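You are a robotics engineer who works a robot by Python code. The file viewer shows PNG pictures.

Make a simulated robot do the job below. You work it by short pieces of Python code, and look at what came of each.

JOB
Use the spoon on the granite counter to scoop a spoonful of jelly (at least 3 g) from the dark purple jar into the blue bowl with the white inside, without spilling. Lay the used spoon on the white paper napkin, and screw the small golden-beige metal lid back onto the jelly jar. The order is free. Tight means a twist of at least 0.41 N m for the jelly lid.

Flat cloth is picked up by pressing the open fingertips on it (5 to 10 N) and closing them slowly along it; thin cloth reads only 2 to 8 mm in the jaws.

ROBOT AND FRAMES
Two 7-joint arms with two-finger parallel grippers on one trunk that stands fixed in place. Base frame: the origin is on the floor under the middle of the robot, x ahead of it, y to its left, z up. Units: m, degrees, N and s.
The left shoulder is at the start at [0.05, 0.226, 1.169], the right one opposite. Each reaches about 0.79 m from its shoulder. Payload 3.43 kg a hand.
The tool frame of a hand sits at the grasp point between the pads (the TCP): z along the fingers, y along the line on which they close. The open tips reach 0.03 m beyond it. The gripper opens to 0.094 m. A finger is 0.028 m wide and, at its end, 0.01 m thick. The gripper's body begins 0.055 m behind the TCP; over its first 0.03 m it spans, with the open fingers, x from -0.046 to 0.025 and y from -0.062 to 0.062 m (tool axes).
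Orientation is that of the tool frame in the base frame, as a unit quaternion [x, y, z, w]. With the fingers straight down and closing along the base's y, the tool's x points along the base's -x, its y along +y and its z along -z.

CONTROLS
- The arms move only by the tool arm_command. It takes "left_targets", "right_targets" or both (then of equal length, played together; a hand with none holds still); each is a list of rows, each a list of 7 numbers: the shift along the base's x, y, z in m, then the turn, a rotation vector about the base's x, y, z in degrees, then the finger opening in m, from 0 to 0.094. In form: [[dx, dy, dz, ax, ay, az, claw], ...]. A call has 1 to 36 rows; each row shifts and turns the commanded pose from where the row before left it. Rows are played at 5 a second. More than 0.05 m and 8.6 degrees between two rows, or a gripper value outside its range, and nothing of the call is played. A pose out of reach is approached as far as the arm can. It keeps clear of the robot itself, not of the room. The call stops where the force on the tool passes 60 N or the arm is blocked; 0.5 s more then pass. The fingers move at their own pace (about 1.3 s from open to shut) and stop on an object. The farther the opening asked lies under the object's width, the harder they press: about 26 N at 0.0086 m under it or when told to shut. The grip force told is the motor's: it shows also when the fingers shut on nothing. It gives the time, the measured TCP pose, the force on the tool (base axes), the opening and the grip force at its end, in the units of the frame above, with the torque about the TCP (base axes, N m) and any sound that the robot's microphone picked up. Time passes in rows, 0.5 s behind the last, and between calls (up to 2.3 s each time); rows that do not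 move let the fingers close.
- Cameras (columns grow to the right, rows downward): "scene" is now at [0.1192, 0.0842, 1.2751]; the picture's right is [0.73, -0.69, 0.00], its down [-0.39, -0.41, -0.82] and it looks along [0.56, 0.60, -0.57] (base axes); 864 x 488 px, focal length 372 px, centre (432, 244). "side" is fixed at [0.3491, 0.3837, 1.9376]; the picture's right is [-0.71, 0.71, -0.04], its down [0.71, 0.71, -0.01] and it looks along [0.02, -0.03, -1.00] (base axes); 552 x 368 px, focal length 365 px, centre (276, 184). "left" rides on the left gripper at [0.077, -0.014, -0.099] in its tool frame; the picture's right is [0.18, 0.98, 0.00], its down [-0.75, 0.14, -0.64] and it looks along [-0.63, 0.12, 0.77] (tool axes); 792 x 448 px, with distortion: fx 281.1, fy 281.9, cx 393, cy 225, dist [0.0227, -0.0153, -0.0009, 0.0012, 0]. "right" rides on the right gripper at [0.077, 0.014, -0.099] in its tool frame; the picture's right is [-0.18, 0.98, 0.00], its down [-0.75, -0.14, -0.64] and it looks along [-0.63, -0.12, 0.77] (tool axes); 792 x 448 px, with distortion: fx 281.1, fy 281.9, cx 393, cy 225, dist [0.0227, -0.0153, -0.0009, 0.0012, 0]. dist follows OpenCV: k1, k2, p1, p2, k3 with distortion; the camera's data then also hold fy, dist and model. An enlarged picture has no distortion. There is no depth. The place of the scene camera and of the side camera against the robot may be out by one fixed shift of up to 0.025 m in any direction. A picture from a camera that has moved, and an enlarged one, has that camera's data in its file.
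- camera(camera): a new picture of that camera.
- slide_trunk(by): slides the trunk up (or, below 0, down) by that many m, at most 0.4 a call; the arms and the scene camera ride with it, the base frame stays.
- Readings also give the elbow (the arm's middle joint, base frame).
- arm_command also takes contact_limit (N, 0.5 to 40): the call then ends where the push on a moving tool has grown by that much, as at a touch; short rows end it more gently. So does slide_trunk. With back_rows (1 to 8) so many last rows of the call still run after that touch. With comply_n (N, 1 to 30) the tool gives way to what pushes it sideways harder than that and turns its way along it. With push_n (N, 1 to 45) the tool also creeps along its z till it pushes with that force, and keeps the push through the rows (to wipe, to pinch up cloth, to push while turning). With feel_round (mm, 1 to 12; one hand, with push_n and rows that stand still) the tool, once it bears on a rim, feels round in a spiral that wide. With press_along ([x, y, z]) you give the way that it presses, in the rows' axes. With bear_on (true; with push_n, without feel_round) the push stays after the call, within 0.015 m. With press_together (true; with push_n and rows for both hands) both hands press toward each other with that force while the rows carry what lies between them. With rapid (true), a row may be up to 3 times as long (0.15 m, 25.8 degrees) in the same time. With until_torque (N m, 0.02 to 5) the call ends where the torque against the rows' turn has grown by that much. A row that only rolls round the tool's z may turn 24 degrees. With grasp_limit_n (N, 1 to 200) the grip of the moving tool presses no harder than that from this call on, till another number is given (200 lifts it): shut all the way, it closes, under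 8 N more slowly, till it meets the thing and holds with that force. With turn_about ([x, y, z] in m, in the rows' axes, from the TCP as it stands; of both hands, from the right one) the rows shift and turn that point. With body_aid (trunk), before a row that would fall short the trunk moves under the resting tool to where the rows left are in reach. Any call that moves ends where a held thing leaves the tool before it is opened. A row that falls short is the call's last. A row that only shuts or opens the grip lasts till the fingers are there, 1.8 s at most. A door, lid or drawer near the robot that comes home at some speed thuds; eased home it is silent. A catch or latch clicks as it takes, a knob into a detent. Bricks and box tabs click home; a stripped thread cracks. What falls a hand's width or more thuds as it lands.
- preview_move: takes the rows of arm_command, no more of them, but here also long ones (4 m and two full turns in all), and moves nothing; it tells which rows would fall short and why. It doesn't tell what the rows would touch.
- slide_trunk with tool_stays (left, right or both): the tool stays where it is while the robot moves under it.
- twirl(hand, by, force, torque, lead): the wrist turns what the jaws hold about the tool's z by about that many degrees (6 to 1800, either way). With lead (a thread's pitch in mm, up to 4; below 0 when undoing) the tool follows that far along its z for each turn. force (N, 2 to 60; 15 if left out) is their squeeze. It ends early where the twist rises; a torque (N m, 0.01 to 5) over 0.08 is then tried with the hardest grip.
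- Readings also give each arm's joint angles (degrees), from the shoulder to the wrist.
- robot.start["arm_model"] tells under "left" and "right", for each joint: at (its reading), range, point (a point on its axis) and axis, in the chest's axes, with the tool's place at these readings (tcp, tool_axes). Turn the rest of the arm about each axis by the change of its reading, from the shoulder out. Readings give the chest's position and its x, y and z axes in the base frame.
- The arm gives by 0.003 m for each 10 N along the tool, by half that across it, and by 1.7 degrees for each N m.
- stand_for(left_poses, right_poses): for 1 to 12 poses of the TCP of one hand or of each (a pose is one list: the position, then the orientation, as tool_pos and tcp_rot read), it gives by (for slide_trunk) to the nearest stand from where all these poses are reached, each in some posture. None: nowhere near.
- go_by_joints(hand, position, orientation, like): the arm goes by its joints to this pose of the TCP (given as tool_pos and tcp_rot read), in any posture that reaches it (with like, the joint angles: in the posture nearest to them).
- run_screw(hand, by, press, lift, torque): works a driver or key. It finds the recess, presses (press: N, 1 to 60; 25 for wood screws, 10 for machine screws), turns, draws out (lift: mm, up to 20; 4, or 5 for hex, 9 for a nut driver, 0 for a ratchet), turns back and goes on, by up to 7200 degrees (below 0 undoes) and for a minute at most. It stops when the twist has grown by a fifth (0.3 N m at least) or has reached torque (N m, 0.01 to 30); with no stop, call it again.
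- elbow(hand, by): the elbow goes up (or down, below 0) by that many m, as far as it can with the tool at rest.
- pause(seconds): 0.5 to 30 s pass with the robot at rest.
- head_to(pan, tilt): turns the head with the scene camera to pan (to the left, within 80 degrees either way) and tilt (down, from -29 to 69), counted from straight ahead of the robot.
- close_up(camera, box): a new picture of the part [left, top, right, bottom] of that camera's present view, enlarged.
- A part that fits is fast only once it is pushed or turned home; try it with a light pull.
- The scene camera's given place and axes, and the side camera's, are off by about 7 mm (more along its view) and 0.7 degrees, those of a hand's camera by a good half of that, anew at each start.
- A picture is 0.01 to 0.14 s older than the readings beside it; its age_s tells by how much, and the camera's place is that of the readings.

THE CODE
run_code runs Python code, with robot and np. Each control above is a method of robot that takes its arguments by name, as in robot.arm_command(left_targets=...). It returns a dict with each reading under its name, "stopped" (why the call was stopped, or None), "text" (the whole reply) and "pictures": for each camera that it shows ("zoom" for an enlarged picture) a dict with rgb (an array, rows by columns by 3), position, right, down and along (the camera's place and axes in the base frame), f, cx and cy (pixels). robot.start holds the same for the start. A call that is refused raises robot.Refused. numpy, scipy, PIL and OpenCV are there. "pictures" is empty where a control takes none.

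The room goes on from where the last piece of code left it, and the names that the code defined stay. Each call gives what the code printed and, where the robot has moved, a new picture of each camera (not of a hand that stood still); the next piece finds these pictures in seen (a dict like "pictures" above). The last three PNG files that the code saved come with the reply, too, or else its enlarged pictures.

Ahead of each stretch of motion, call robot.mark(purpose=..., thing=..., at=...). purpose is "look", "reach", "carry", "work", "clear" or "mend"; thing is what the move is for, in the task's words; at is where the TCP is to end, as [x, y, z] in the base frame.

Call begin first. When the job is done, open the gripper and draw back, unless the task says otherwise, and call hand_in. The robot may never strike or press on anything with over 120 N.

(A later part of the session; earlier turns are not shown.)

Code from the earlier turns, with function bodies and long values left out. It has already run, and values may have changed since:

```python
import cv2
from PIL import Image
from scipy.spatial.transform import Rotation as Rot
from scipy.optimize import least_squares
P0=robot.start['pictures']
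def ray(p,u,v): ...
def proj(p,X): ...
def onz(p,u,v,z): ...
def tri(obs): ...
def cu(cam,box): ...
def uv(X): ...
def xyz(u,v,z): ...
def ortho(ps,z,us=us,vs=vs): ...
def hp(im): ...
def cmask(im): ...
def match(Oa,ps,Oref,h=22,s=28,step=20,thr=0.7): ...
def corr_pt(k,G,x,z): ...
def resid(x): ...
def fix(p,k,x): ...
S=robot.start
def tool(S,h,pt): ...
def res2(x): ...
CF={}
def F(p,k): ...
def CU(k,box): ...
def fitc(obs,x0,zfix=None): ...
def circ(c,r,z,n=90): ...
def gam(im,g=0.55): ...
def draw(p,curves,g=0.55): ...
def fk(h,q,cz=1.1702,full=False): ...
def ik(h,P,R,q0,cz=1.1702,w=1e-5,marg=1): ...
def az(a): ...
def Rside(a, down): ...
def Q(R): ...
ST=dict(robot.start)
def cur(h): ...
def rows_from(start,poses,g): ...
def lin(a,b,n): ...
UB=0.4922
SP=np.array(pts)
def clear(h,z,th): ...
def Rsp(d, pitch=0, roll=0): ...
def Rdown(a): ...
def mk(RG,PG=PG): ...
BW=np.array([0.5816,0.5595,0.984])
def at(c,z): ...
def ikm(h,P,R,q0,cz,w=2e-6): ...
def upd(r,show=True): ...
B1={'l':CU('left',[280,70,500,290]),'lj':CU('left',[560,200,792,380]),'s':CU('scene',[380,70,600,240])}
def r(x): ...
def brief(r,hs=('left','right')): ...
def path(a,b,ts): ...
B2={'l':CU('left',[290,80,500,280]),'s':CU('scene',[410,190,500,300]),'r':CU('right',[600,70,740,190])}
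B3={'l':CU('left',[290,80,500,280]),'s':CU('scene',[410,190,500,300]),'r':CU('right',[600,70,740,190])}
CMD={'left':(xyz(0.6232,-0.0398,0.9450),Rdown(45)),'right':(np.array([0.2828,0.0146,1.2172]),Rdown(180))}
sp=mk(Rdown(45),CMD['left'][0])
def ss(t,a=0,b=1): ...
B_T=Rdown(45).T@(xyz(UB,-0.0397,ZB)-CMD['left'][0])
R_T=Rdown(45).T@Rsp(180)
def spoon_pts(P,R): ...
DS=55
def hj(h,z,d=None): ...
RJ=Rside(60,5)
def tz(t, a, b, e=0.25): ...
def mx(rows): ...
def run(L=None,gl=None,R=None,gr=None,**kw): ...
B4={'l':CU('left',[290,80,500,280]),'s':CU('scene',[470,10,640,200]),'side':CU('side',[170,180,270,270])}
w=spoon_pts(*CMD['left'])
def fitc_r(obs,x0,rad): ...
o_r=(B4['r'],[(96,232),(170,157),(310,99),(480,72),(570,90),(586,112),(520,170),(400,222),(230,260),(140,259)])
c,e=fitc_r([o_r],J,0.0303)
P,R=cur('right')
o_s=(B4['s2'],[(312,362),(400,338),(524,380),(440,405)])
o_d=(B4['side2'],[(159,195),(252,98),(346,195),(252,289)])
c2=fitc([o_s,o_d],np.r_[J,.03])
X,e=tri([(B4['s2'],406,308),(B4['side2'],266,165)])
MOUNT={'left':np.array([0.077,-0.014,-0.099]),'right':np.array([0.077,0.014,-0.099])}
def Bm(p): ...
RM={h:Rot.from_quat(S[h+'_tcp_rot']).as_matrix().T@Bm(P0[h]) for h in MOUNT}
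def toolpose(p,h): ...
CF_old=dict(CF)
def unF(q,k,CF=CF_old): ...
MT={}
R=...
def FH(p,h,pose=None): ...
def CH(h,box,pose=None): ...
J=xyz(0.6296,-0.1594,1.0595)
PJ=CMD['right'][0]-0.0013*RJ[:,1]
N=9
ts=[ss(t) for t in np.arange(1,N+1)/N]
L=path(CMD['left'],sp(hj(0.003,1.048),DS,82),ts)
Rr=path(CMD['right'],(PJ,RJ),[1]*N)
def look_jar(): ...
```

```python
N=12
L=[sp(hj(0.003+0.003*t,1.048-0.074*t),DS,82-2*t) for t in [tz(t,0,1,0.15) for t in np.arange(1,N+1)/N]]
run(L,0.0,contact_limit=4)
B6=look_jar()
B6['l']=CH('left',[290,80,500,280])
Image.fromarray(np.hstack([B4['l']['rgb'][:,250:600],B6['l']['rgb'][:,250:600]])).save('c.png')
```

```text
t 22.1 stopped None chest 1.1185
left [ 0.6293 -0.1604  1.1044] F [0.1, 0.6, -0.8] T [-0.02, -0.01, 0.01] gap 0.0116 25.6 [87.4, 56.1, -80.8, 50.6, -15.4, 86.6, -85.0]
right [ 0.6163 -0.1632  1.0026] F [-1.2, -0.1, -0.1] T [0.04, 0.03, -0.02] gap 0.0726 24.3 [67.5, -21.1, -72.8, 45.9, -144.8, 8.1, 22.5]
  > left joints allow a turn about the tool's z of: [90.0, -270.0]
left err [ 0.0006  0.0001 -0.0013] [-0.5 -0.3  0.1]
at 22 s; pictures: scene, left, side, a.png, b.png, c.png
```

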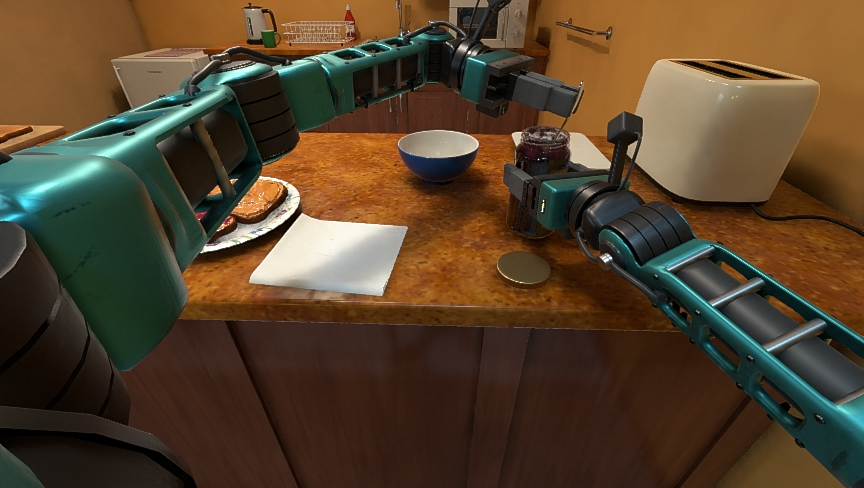

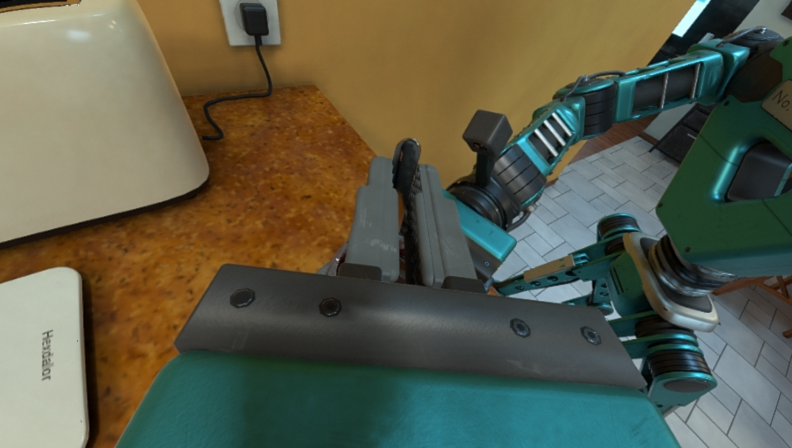

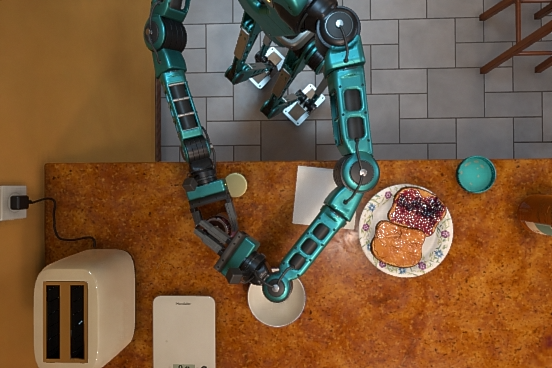

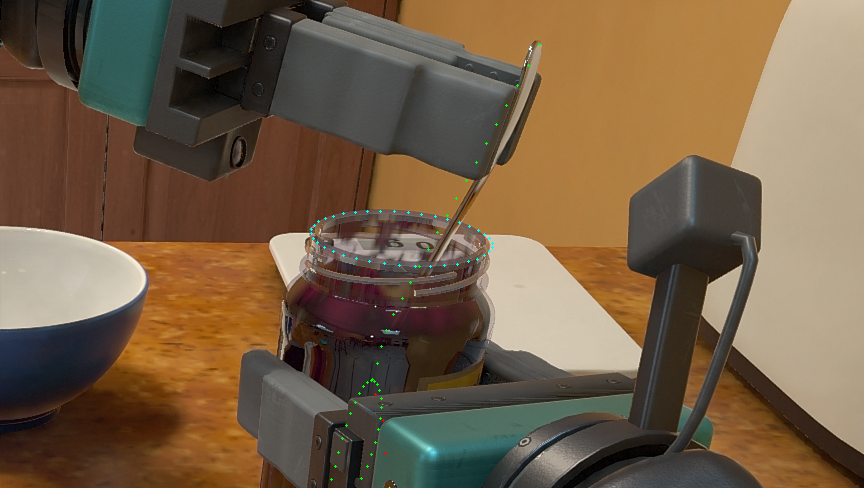

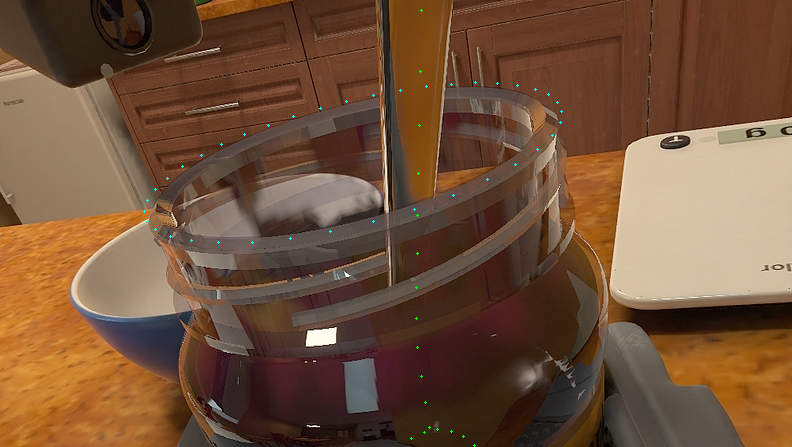

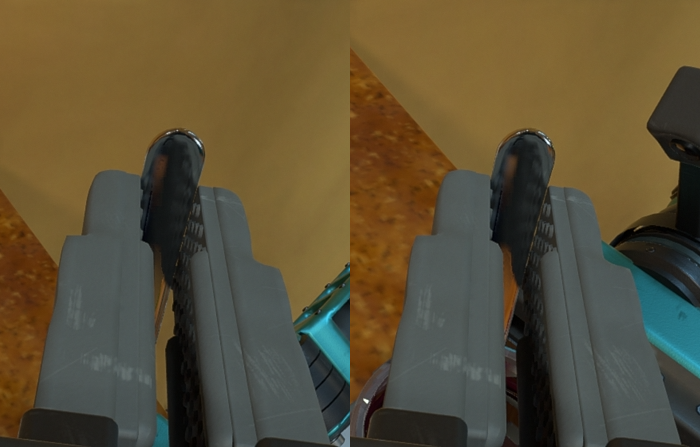

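```python
uu=UB-SP[144:,0];SP[144:,2]-=np.interp(uu,[0.523,0.54,0.565,0.62,0.65],[0,0,0.0025,0.0025,0])
hs=np.arange(-0.012,0.025,0.0005)
key=[(0.974,80),(0.976,75),(0.982,69.5),(0.99,65.5),(1.0,61.5),(1.01,57),(1.02,52),(1.03,46),(1.04,40),(1.05,35),(1.06,31),(1.068,25),(1.075,16),(1.081,6),(1.086,-4)]
tab=[]
for z,th in key:
    c=[clear(h,z,th) for h in hs];h=hs[np.argmax(c)];tab.append((z,th,h));print(z,th,round(h,4),round(max(c),4),[round(clear(x,z,th),4) for x in(-0.004,-0.002,0)])
```

```text
0.974 80 0.0085 0.0117 [np.float64(0.0008), np.float64(0.0022), np.float64(0.0039)]
0.976 75 0.014 0.0093 [np.float64(-0.0064), np.float64(-0.0044), np.float64(-0.0024)]
0.982 69.5 0.017 0.0064 [np.float64(-0.0124), np.float64(-0.0104), np.float64(-0.0084)]
0.99 65.5 0.017 0.0047 [np.float64(-0.014), np.float64(-0.012), np.float64(-0.01)]
1.0 61.5 0.016 0.0038 [np.float64(-0.0122), np.float64(-0.0102), np.float64(-0.0082)]
1.01 57 0.0135 0.004 [np.float64(-0.0092), np.float64(-0.0073), np.float64(-0.0053)]
1.02 52 0.0105 0.0047 [np.float64(-0.0064), np.float64(-0.0044), np.float64(-0.0024)]
1.03 46 0.008 0.0044 [np.float64(-0.0059), np.float64(-0.004), np.float64(-0.002)]
1.04 40 0.005 0.005 [np.float64(-0.0019), np.float64(0.0001), np.float64(0.0021)]
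1.05 35 0.0025 0.0058 [np.float64(0.0003), np.float64(0.002), np.float64(0.0037)]
1.06 31 -0.003 0.0038 [np.float64(0.0031), np.float64(0.0031), np.float64(0.0011)]
1.068 25 -0.0065 0.0054 [np.float64(0.0033), np.float64(0.0013), np.float64(-0.0007)]
1.075 16 -0.009 0.0077 [np.float64(0.0047), np.float64(0.0035), np.float64(0.002)]
1.081 6 -0.007 0.0137 [np.float64(0.0127), np.float64(0.0124), np.float64(0.0112)]
1.086 -4 -0.012 0.0011 [np.float64(0.0011), np.float64(0.0011), np.float64(0.0011)]
at 22 s; pictures: none, as the robot has not moved
```

```python
tab=[(0.975,78,0.009),(0.977,74.5,0.0135),(0.982,70,0.0165),(0.99,66,0.0165),(1.0,62,0.0155),(1.01,57.5,0.0132),(1.02,52,0.0105),(1.03,46.5,0.0078),(1.04,41,0.005),(1.05,36,0.0018),(1.06,31.5,-0.0025),(1.069,25,-0.0055),(1.077,17.5,-0.006),(1.085,9.5,-0.004),(1.091,2.5,-0.002),(1.095,-2,-0.0005),(1.097,-4,0)]
L=[];prev=(0.974,80,0.006)
for i,(z,th,h) in enumerate(tab):
    d=DS+5*ss(i,4,15);L.append(sp(hj(h,z,d),d,th))
    print(round(min(clear(prev[2]+(h-prev[2])*t,prev[0]+(z-prev[0])*t,prev[1]+(th-prev[1])*t) for t in(.25,.5,.75,1)),4),end=' ');prev=(z,th,h)
lr=rows_from(CMD['left'],L,0.0);pv=robot.preview_move(left_targets=lr)['text'];print(mx(lr),pv)
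if pv.startswith('every'):
    robot.mark(purpose='work',thing='spoonful of jelly',at=L[-1][0].tolist())
    run(L,0.0)
    B7={'s':CU('scene',[490,70,620,170]),'d':CU('side',[180,195,250,260]),'r':CH('right',[220,0,540,190])}
```

```text
0.0095 0.0089 0.0068 0.0051 0.0043 0.0042 0.0044 0.0046 0.0049 0.0054 0.0039 0.0039 0.0041 0.0087 0.0172 0.0156 0.0121 (np.float64(0.014383042371324118), np.float64(8.014189921547466)) every row is in reach
t 25.8 stopped None chest 1.1198
left [ 0.5636 -0.2738  1.1028] F [-0.4, 0.9, 0.5] T [-0.01, -0.02, 0.0] gap 0.0116 26.0 [115.0, 15.8, -111.5, 41.5, -66.8, 101.4, -52.7]
right [ 0.6162 -0.1633  1.0026] F [-0.9, -1.2, -0.1] T [0.0, 0.0, -0.04] gap 0.0725 23.9 [67.5, -21.1, -72.8, 46.0, -144.8, 8.1, 22.5]
  > left joints allow a turn about the tool's z of: [120.0, -230.0]
left err [-0.0001 -0.0003 -0.0005] [-0.2  0.  -0.3]
at 26 s; pictures: scene, left, side, 087_zoom.png, 088_zoom.png, 089_zoom.png
```

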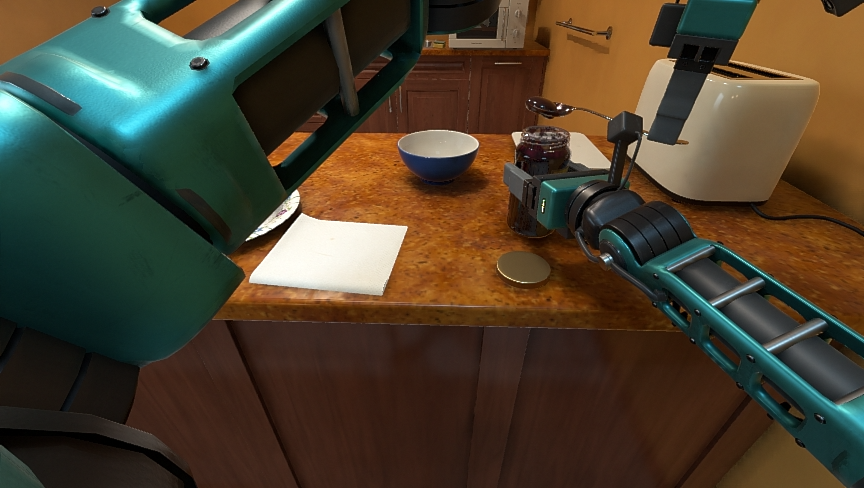

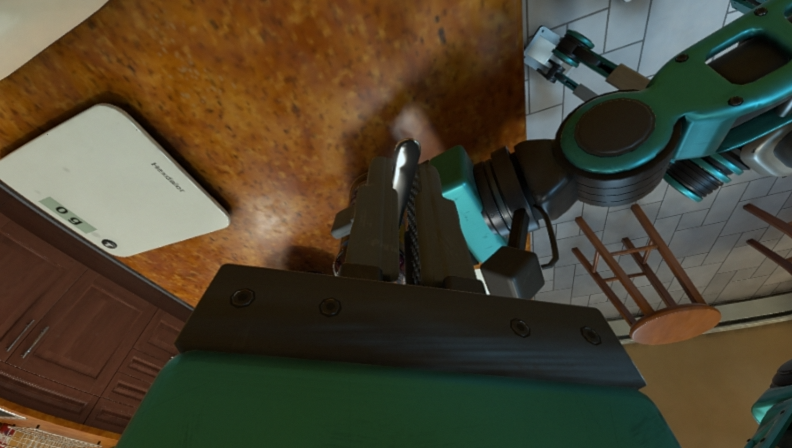

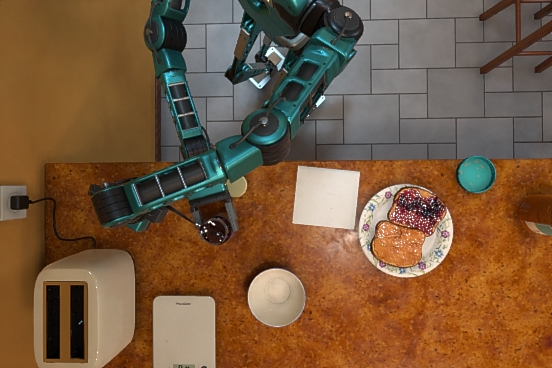

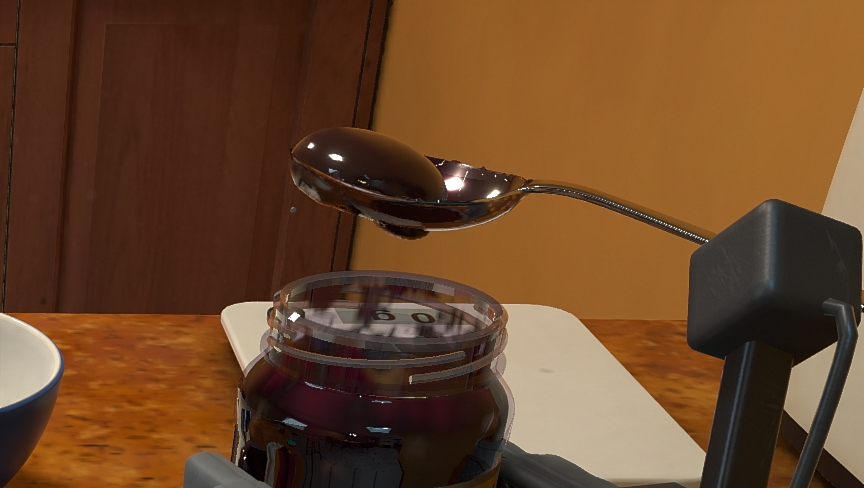

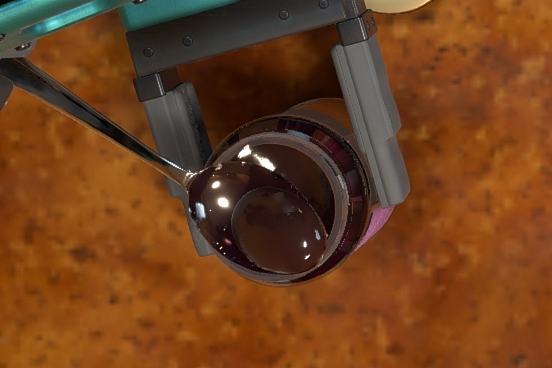

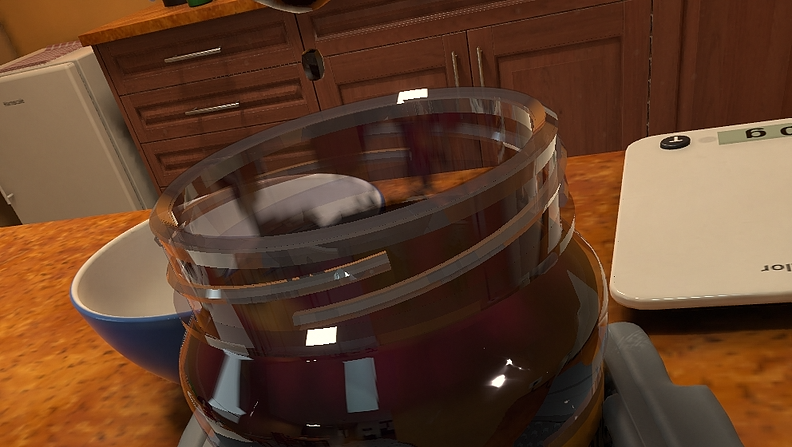

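```python
def spoonpics(n,box=[515,85,585,135],rb=[250,0,410,70]):
    a=CU('scene',box);b=CH('right',rb);c=CU('side',[190,210,240,250])
    im=np.zeros((488+448,864+552,3),np.uint8)
    im[:488,:864]=gam(a['rgb'],.65);im[488:488+b['rgb'].shape[0],:792]=gam(b['rgb'],.65);im[:368,864:]=gam(c['rgb'],.65)
    Image.fromarray(im).save(n);return a,b,c
B8=spoonpics('a.png')
```

```text
at 26 s; pictures: a.png
```

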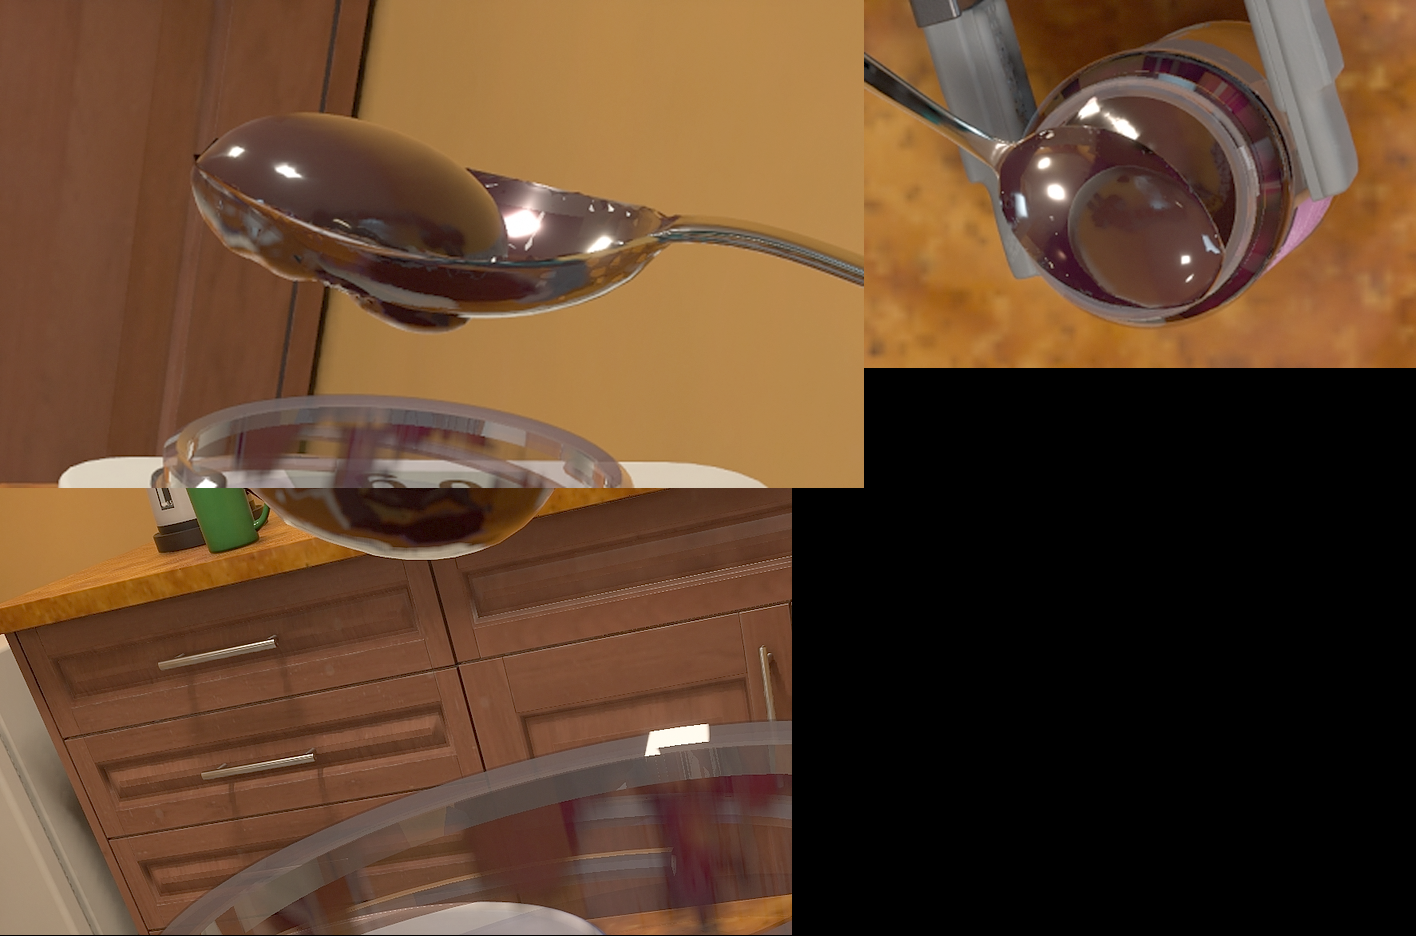

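```python
fr=[]
def snap():
    a=CU('scene',[515,85,585,135]);b=CH('right',[260,0,420,90]);return np.hstack([cv2.resize(gam(a['rgb'],.65)[60:460,150:750],(450,300)),cv2.resize(gam(b['rgb'],.65),(530,300))])
fr.append(snap())
for i in range(5):
    r=robot.pause(seconds=1.0);upd(r,False);fr.append(snap())
print(r['time_s'])
Image.fromarray(np.hstack([np.vstack(fr[:3]),np.vstack(fr[3:6])])).save('a.png')
```

```text
31.3
at 31 s; pictures: scene, side, a.png
```

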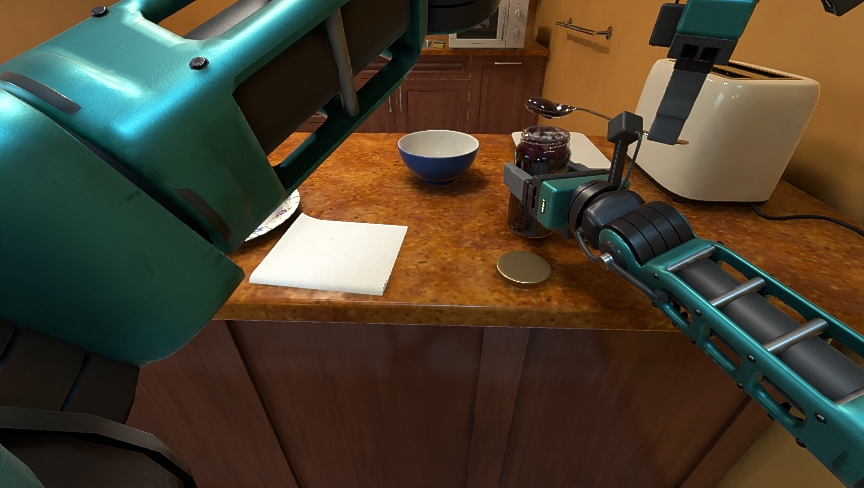

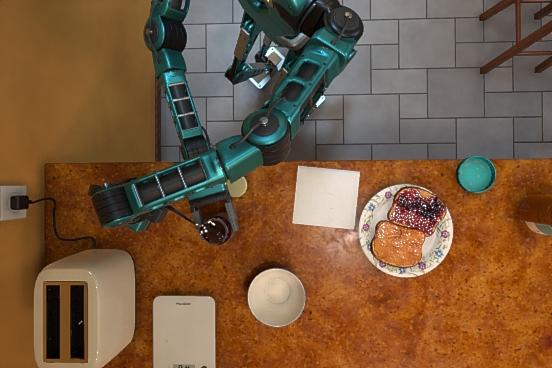

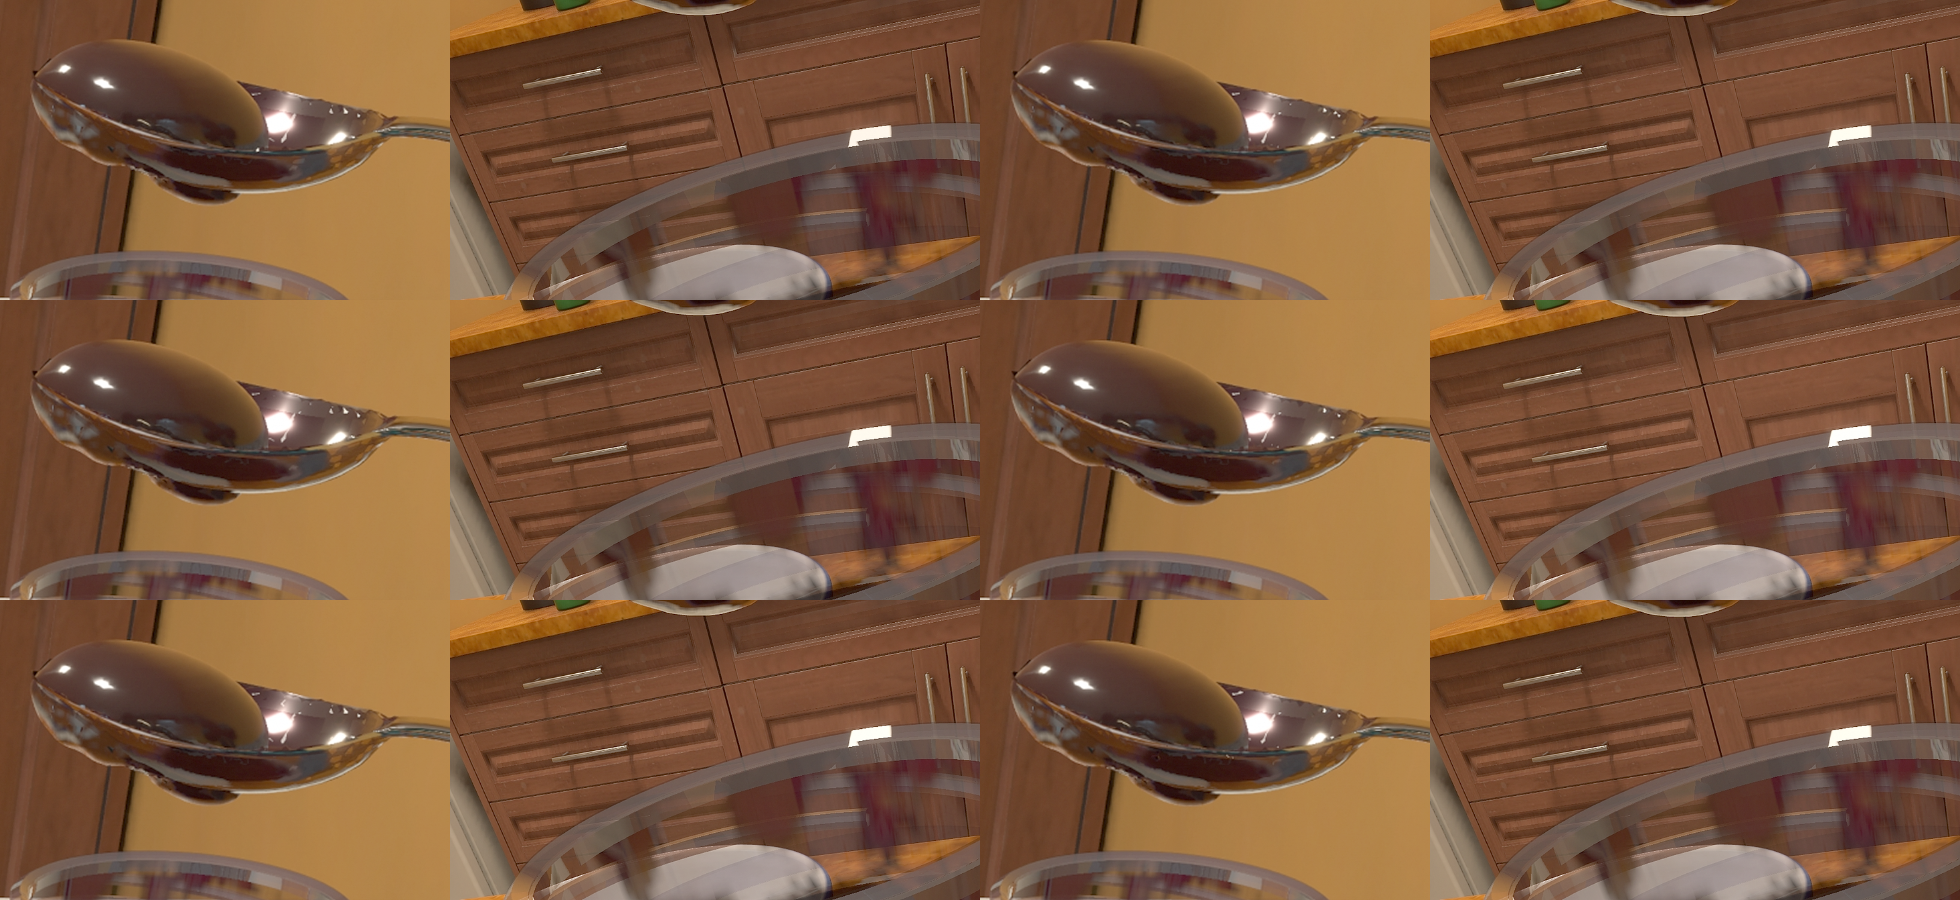

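```python
def spR(B,Rs): R=Rs@R_T.T;return B-R@B_T,R
N=34;L=[]
B0_=hj(0,1.097);B1_=at(BW,1.097)-0.006*az(45+80)
Ra=Rsp(35,-4);Rb=Rsp(110,100);rv=Rot.from_matrix(Rb@Ra.T).as_rotvec()
q=ST['left_joint angles']
for t in np.arange(1,N+1)/N:
    B=B0_+(B1_-B0_)*ss(t,0,0.48);B[2]=1.097-(1.097-0.988)*ss(t,0.36,0.80)
    Rs=Rot.from_rotvec(rv*tz(t,0.46,1,0.15)).as_matrix()@Rsp(60-25*ss(t,0.03,0.48),-4)
    L.append(spR(B,Rs));w=spoon_pts(*L[-1]);P,R=L[-1]
    w=np.vstack([w]+[P+R@[x,y,z] for x in(-.014,.014) for y in(-.02,.02) for z in(.03,0,-.03)]+[P+R@[x,y,-.055] for x in(-.046,0,.025) for y in(-.05,0,.05)])
    dj=np.hypot(np.maximum(np.linalg.norm(w[:,:2]-J[:2],axis=1)-0.037,0),np.maximum(w[:,2]-J[2],0)).min()
    q,e,m=ikm('left',P,R,q,1.12)
    print(uv(B),'tilt',round(np.degrees(np.arccos(Rs[2,2]))),'jar',round(dj,3),q.round(),round(e,4))
lr=rows_from(CMD['left'],L,0.0);pv=robot.preview_move(left_targets=lr)['text'];print(mx(lr),pv)
```

```text
[ 0.6315 -0.1579  1.097 ] tilt 4 jar 0.024 [ 118.   15. -122.   42.  -57.   98.  -54.] 0.0
[ 0.6369 -0.1537  1.097 ] tilt 4 jar 0.024 [ 119.   15. -123.   42.  -58.   98.  -55.] 0.0
[ 0.6453 -0.1471  1.097 ] tilt 4 jar 0.024 [ 119.   17. -123.   43.  -58.   98.  -57.] 0.0
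[ 0.6562 -0.1386  1.097 ] tilt 4 jar 0.024 [ 119.   18. -123.   44.  -59.   98.  -59.] 0.0
[ 0.6691 -0.1285  1.097 ] tilt 4 jar 0.025 [ 119.   20. -123.   45.  -60.   97.  -61.] 0.0
[ 0.6835 -0.1172  1.097 ] tilt 4 jar 0.02 [ 120.   23. -123.   46.  -61.   97.  -64.] 0.0
[ 0.6991 -0.1051  1.097 ] tilt 4 jar 0.015 [ 120.   25. -123.   47.  -62.   97.  -68.] 0.0
[ 0.7151 -0.0925  1.097 ] tilt 4 jar 0.013 [ 121.   27. -123.   48.  -63.   97.  -72.] 0.0
[ 0.7313 -0.0799  1.097 ] tilt 4 jar 0.012 [ 121.   30. -123.   48.  -64.   97.  -76.] 0.0
[ 0.747  -0.0675  1.097 ] tilt 4 jar 0.012 [ 121.   32. -123.   48.  -65.   97.  -81.] 0.0
[ 0.7619 -0.0559  1.097 ] tilt 4 jar 0.012 [ 121.   34. -123.   48.  -66.   98.  -85.] 0.0
[ 0.7753 -0.0454  1.097 ] tilt 4 jar 0.012 [ 121.   35. -123.   47.  -67.   98.  -89.] 0.0
[ 0.7869 -0.0363  1.0962] tilt 4 jar 0.013 [ 121.   36. -123.   46.  -67.   98.  -93.] 0.0
[ 0.7962 -0.0291  1.0928] tilt 4 jar 0.02 [ 121.   38. -123.   46.  -68.   98.  -96.] 0.0
[ 0.8026 -0.0241  1.0872] tilt 4 jar 0.026 [ 120.   39. -122.   46.  -69.   97.  -97.] 0.0
[ 0.8056 -0.0217  1.0798] tilt 4 jar 0.03 [ 120.   40. -122.   47.  -70.   96.  -98.] 0.0
[ 0.8058 -0.0215  1.0709] tilt 3 jar 0.029 [ 119.   41. -120.   47.  -69.   95.  -97.] 0.0
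[ 0.8058 -0.0215  1.061 ] tilt 5 jar 0.029 [ 118.   42. -119.   46.  -67.   94.  -96.] 0.0
[ 0.8058 -0.0215  1.0503] tilt 11 jar 0.029 [ 117.   44. -116.   44.  -64.   92.  -95.] 0.0
[ 0.8058 -0.0215  1.0394] tilt 18 jar 0.032 [ 116.   46. -113.   43.  -60.   90.  -94.] 0.0
[ 0.8058 -0.0215  1.0286] tilt 25 jar 0.039 [ 114.   48. -111.   42.  -57.   87.  -92.] 0.0
[ 0.8058 -0.0215  1.0184] tilt 31 jar 0.048 [ 113.   51. -108.   42.  -54.   85.  -91.] 0.0
[ 0.8058 -0.0215  1.009 ] tilt 38 jar 0.056 [ 111.   54. -104.   42.  -50.   82.  -90.] 0.0
[ 0.8058 -0.0215  1.0008] tilt 45 jar 0.065 [ 109.   57. -101.   43.  -47.   79.  -89.] 0.0
[ 0.8058 -0.0215  0.9944] tilt 52 jar 0.076 [106.  60. -98.  44. -43.  75. -89.] 0.0
[ 0.8058 -0.0215  0.99  ] tilt 59 jar 0.089 [103.  63. -95.  45. -38.  72. -88.] 0.0
[ 0.8058 -0.0215  0.9881] tilt 65 jar 0.103 [100.  66. -92.  46. -33.  69. -88.] 0.0
[ 0.8058 -0.0215  0.988 ] tilt 72 jar 0.119 [ 97.  69. -89.  48. -27.  65. -89.] 0.0
[ 0.8058 -0.0215  0.988 ] tilt 78 jar 0.133 [ 93.  72. -87.  50. -20.  61. -90.] 0.0
[ 0.8058 -0.0215  0.988 ] tilt 84 jar 0.145 [ 89.  75. -84.  52. -12.  57. -92.] 0.0
[ 0.8058 -0.0215  0.988 ] tilt 91 jar 0.157 [ 84.  77. -82.  55.  -2.  54. -96.] 0.0
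[ 0.8058 -0.0215  0.988 ] tilt 96 jar 0.167 [  79.   79.  -81.   57.    9.   51. -101.] 0.0
[ 0.8058 -0.0215  0.988 ] tilt 99 jar 0.167 [  76.   81.  -80.   59.   16.   49. -104.] 0.0
[ 0.8058 -0.0215  0.988 ] tilt 100 jar 0.167 [  75.   81.  -79.   59.   18.   49. -106.] 0.0
(np.float64(0.020313993632901036), np.float64(7.787016843722828)) every row is in reach
at 31 s; pictures: scene, side
```

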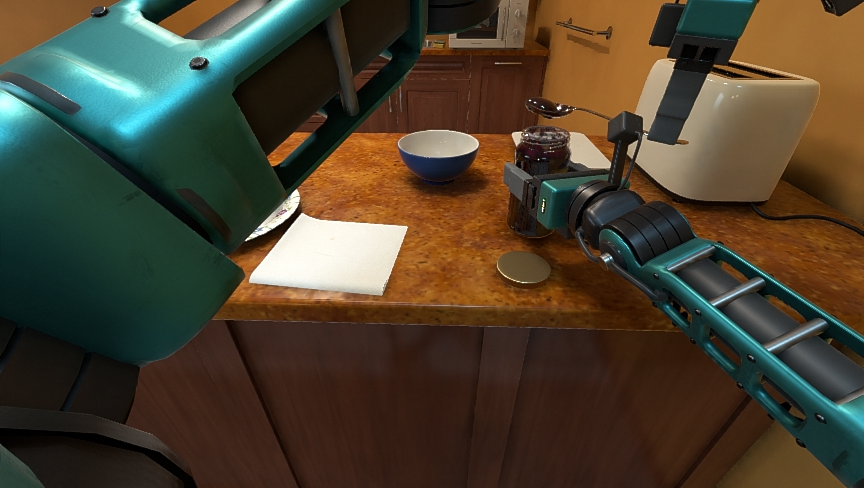

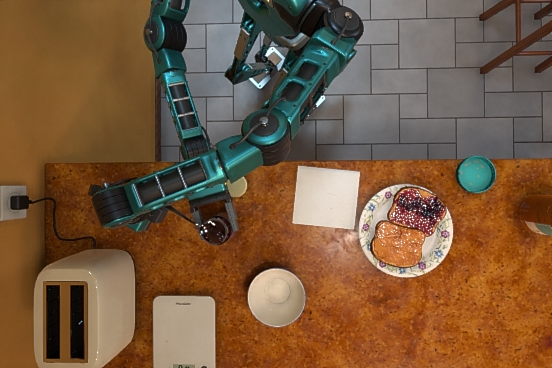

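```python
robot.mark(purpose='carry',thing='spoonful of jelly into the blue bowl',at=L[-1][0].tolist())
run(L,0.0)
def bowlpics(n):
    a=CU('scene',[395,105,485,175]);c=CU('side',[240,262,315,330])
    im=np.zeros((488,864+552,3),np.uint8);im[:,:864]=gam(a['rgb'],.8);im[:368,864:]=gam(c['rgb'],.8);Image.fromarray(im).save(n);return a,c
B9=bowlpics('a.png')
```

```text
t 38.5 stopped None chest 1.1203
left [0.7929 0.0152 1.1151] F [-0.7, -0.1, -1.1] T [0.03, 0.0, -0.02] gap 0.0115 25.7 [72.7, 80.8, -76.4, 59.0, 16.6, 49.3, -105.1]
right [ 0.6161 -0.1634  1.0026] F [-0.9, -0.6, 0.6] T [0.02, 0.03, -0.01] gap 0.0724 23.5 [67.5, -21.0, -72.8, 45.9, -144.8, 8.0, 22.4]
  > left joints allow a turn about the tool's z of: [70.0, -280.0]
left err [0.0001 0.0011 0.0008] [ 0.3 -0.1 -0.3]
at 39 s; pictures: scene, left, side, a.png
```

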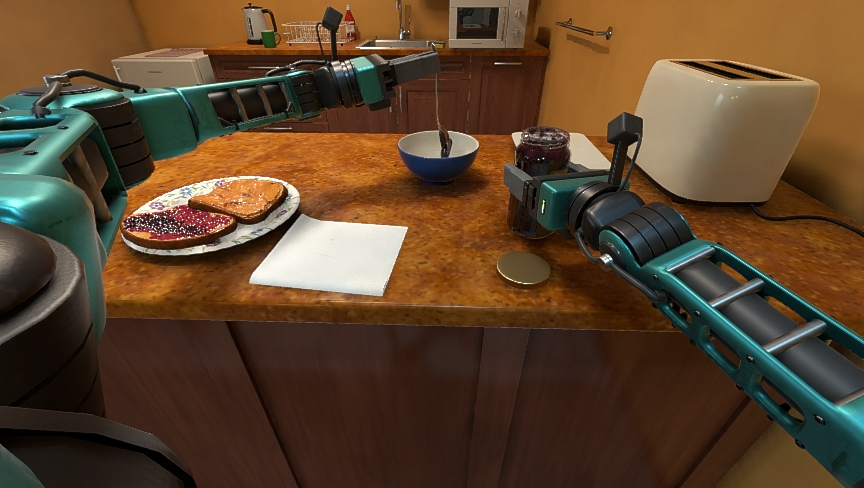

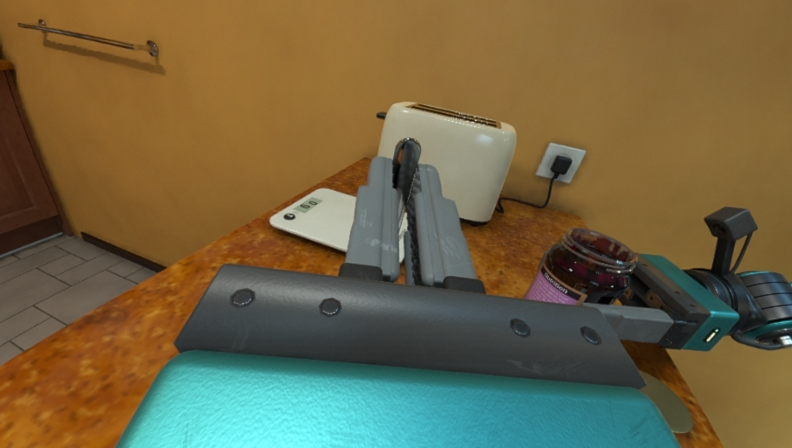

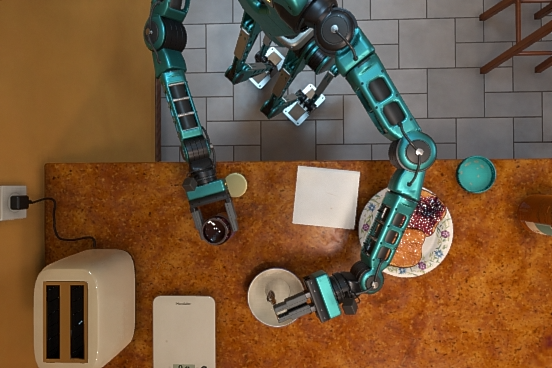

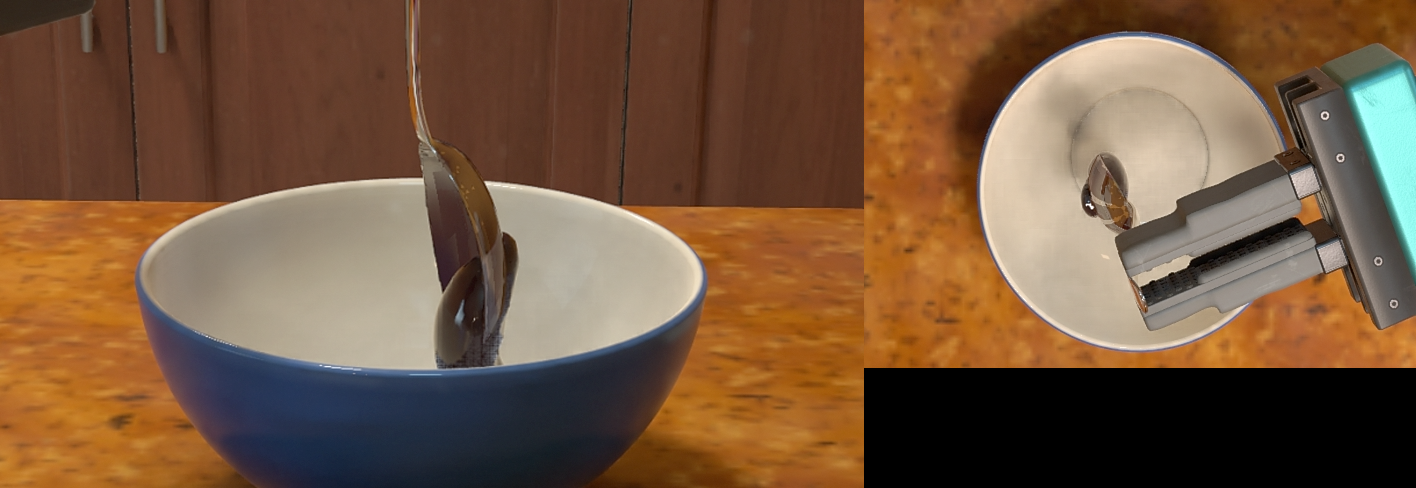

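```python
upd(robot.pause(seconds=2.0),False);B9=bowlpics('a.png')
upd(robot.pause(seconds=3.0),False);B9=bowlpics('b.png')
```

```text
at 45 s; pictures: scene, side, a.png, b.png
```

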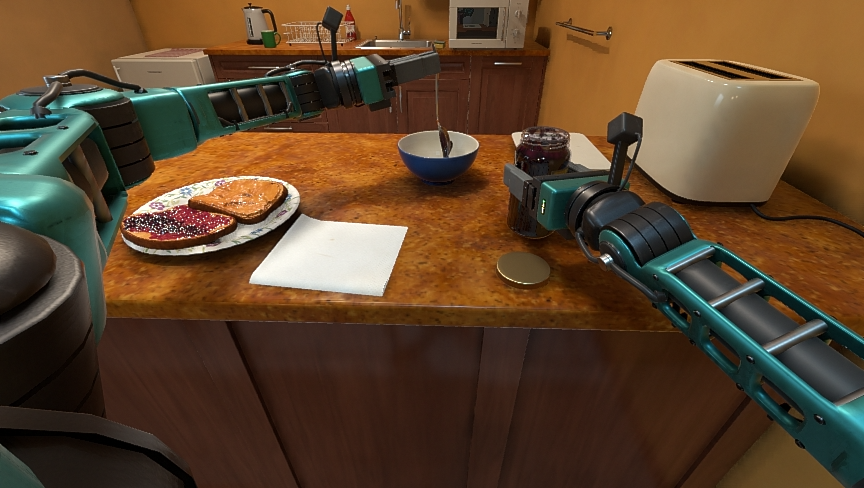

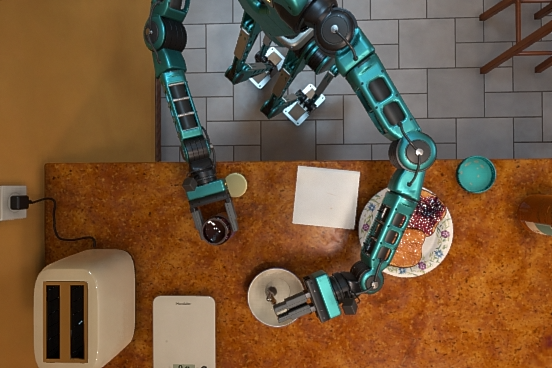

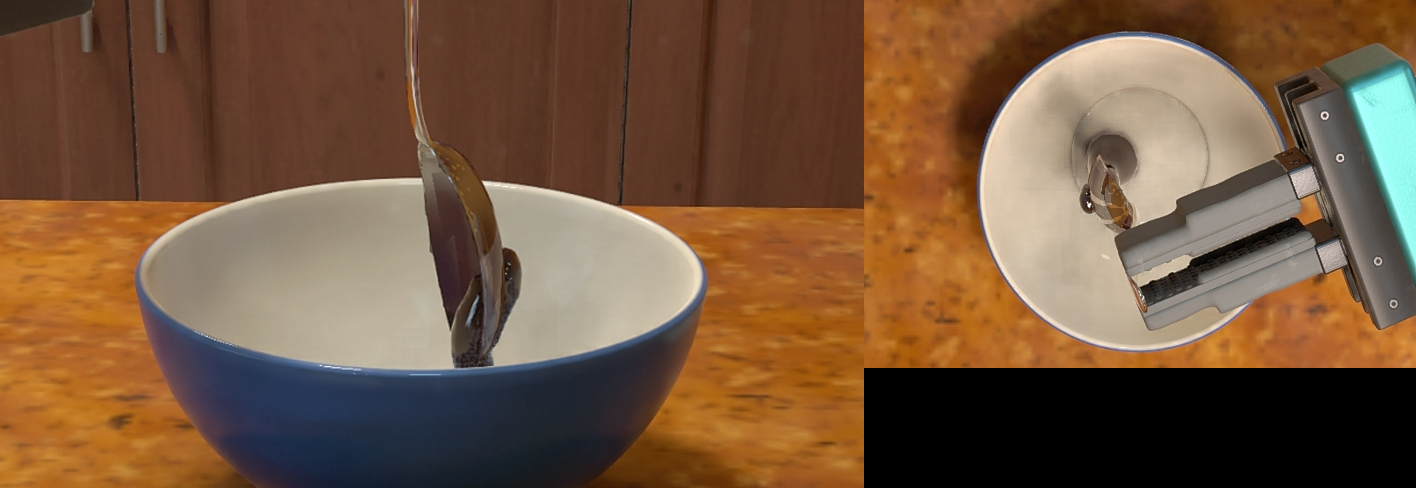

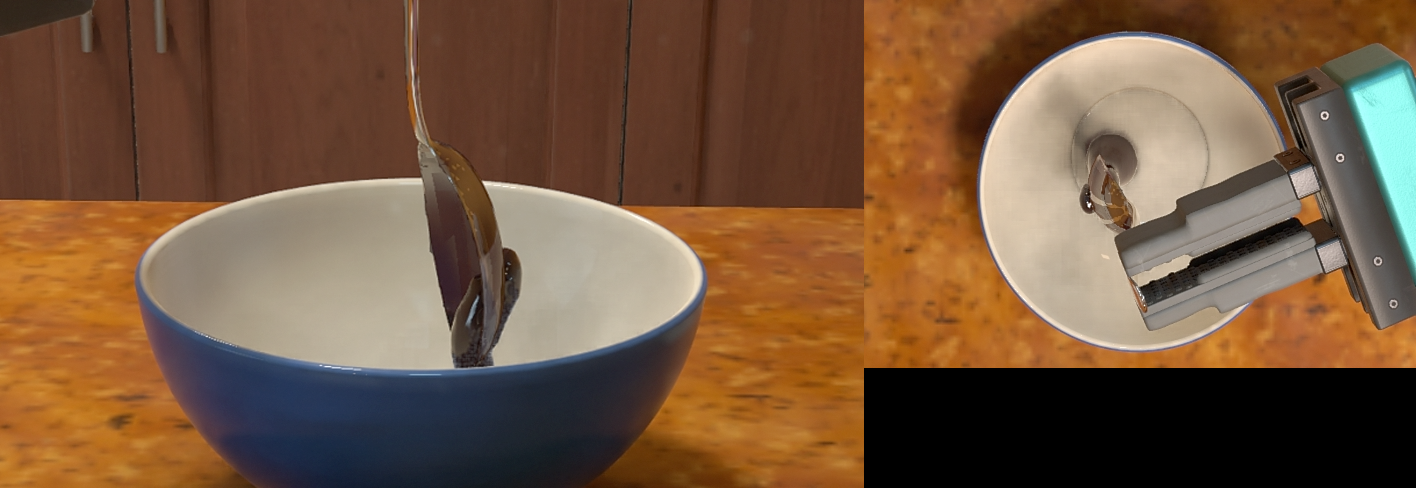

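```python
a=CU('side',[255,278,292,306]);b=CU('scene',[425,122,470,162])
Image.fromarray(cv2.resize(gam(a['rgb'],.9),None,fx=2,fy=2,interpolation=cv2.INTER_CUBIC)).save('a.png');Image.fromarray(gam(b['rgb'],.7)).save('b.png')
print(np.linalg.norm(onz(a,200,200,0.927)-onz(a,300,200,0.927))/200, np.linalg.norm(BW-b['position'])/b['f'])
c=B8[2];print(np.linalg.norm(onz(c,200,200,1.097)-onz(c,300,200,1.097))/100)
Image.fromarray(cv2.resize(gam(c['rgb'],.55),None,fx=2,fy=2,interpolation=cv2.INTER_CUBIC)).save('c.png')
C1=(a,b)
```

```text
0.00010289560518616588 0.00015444265590397924
0.00024673007503543004
at 45 s; pictures: a.png, b.png, c.png
```

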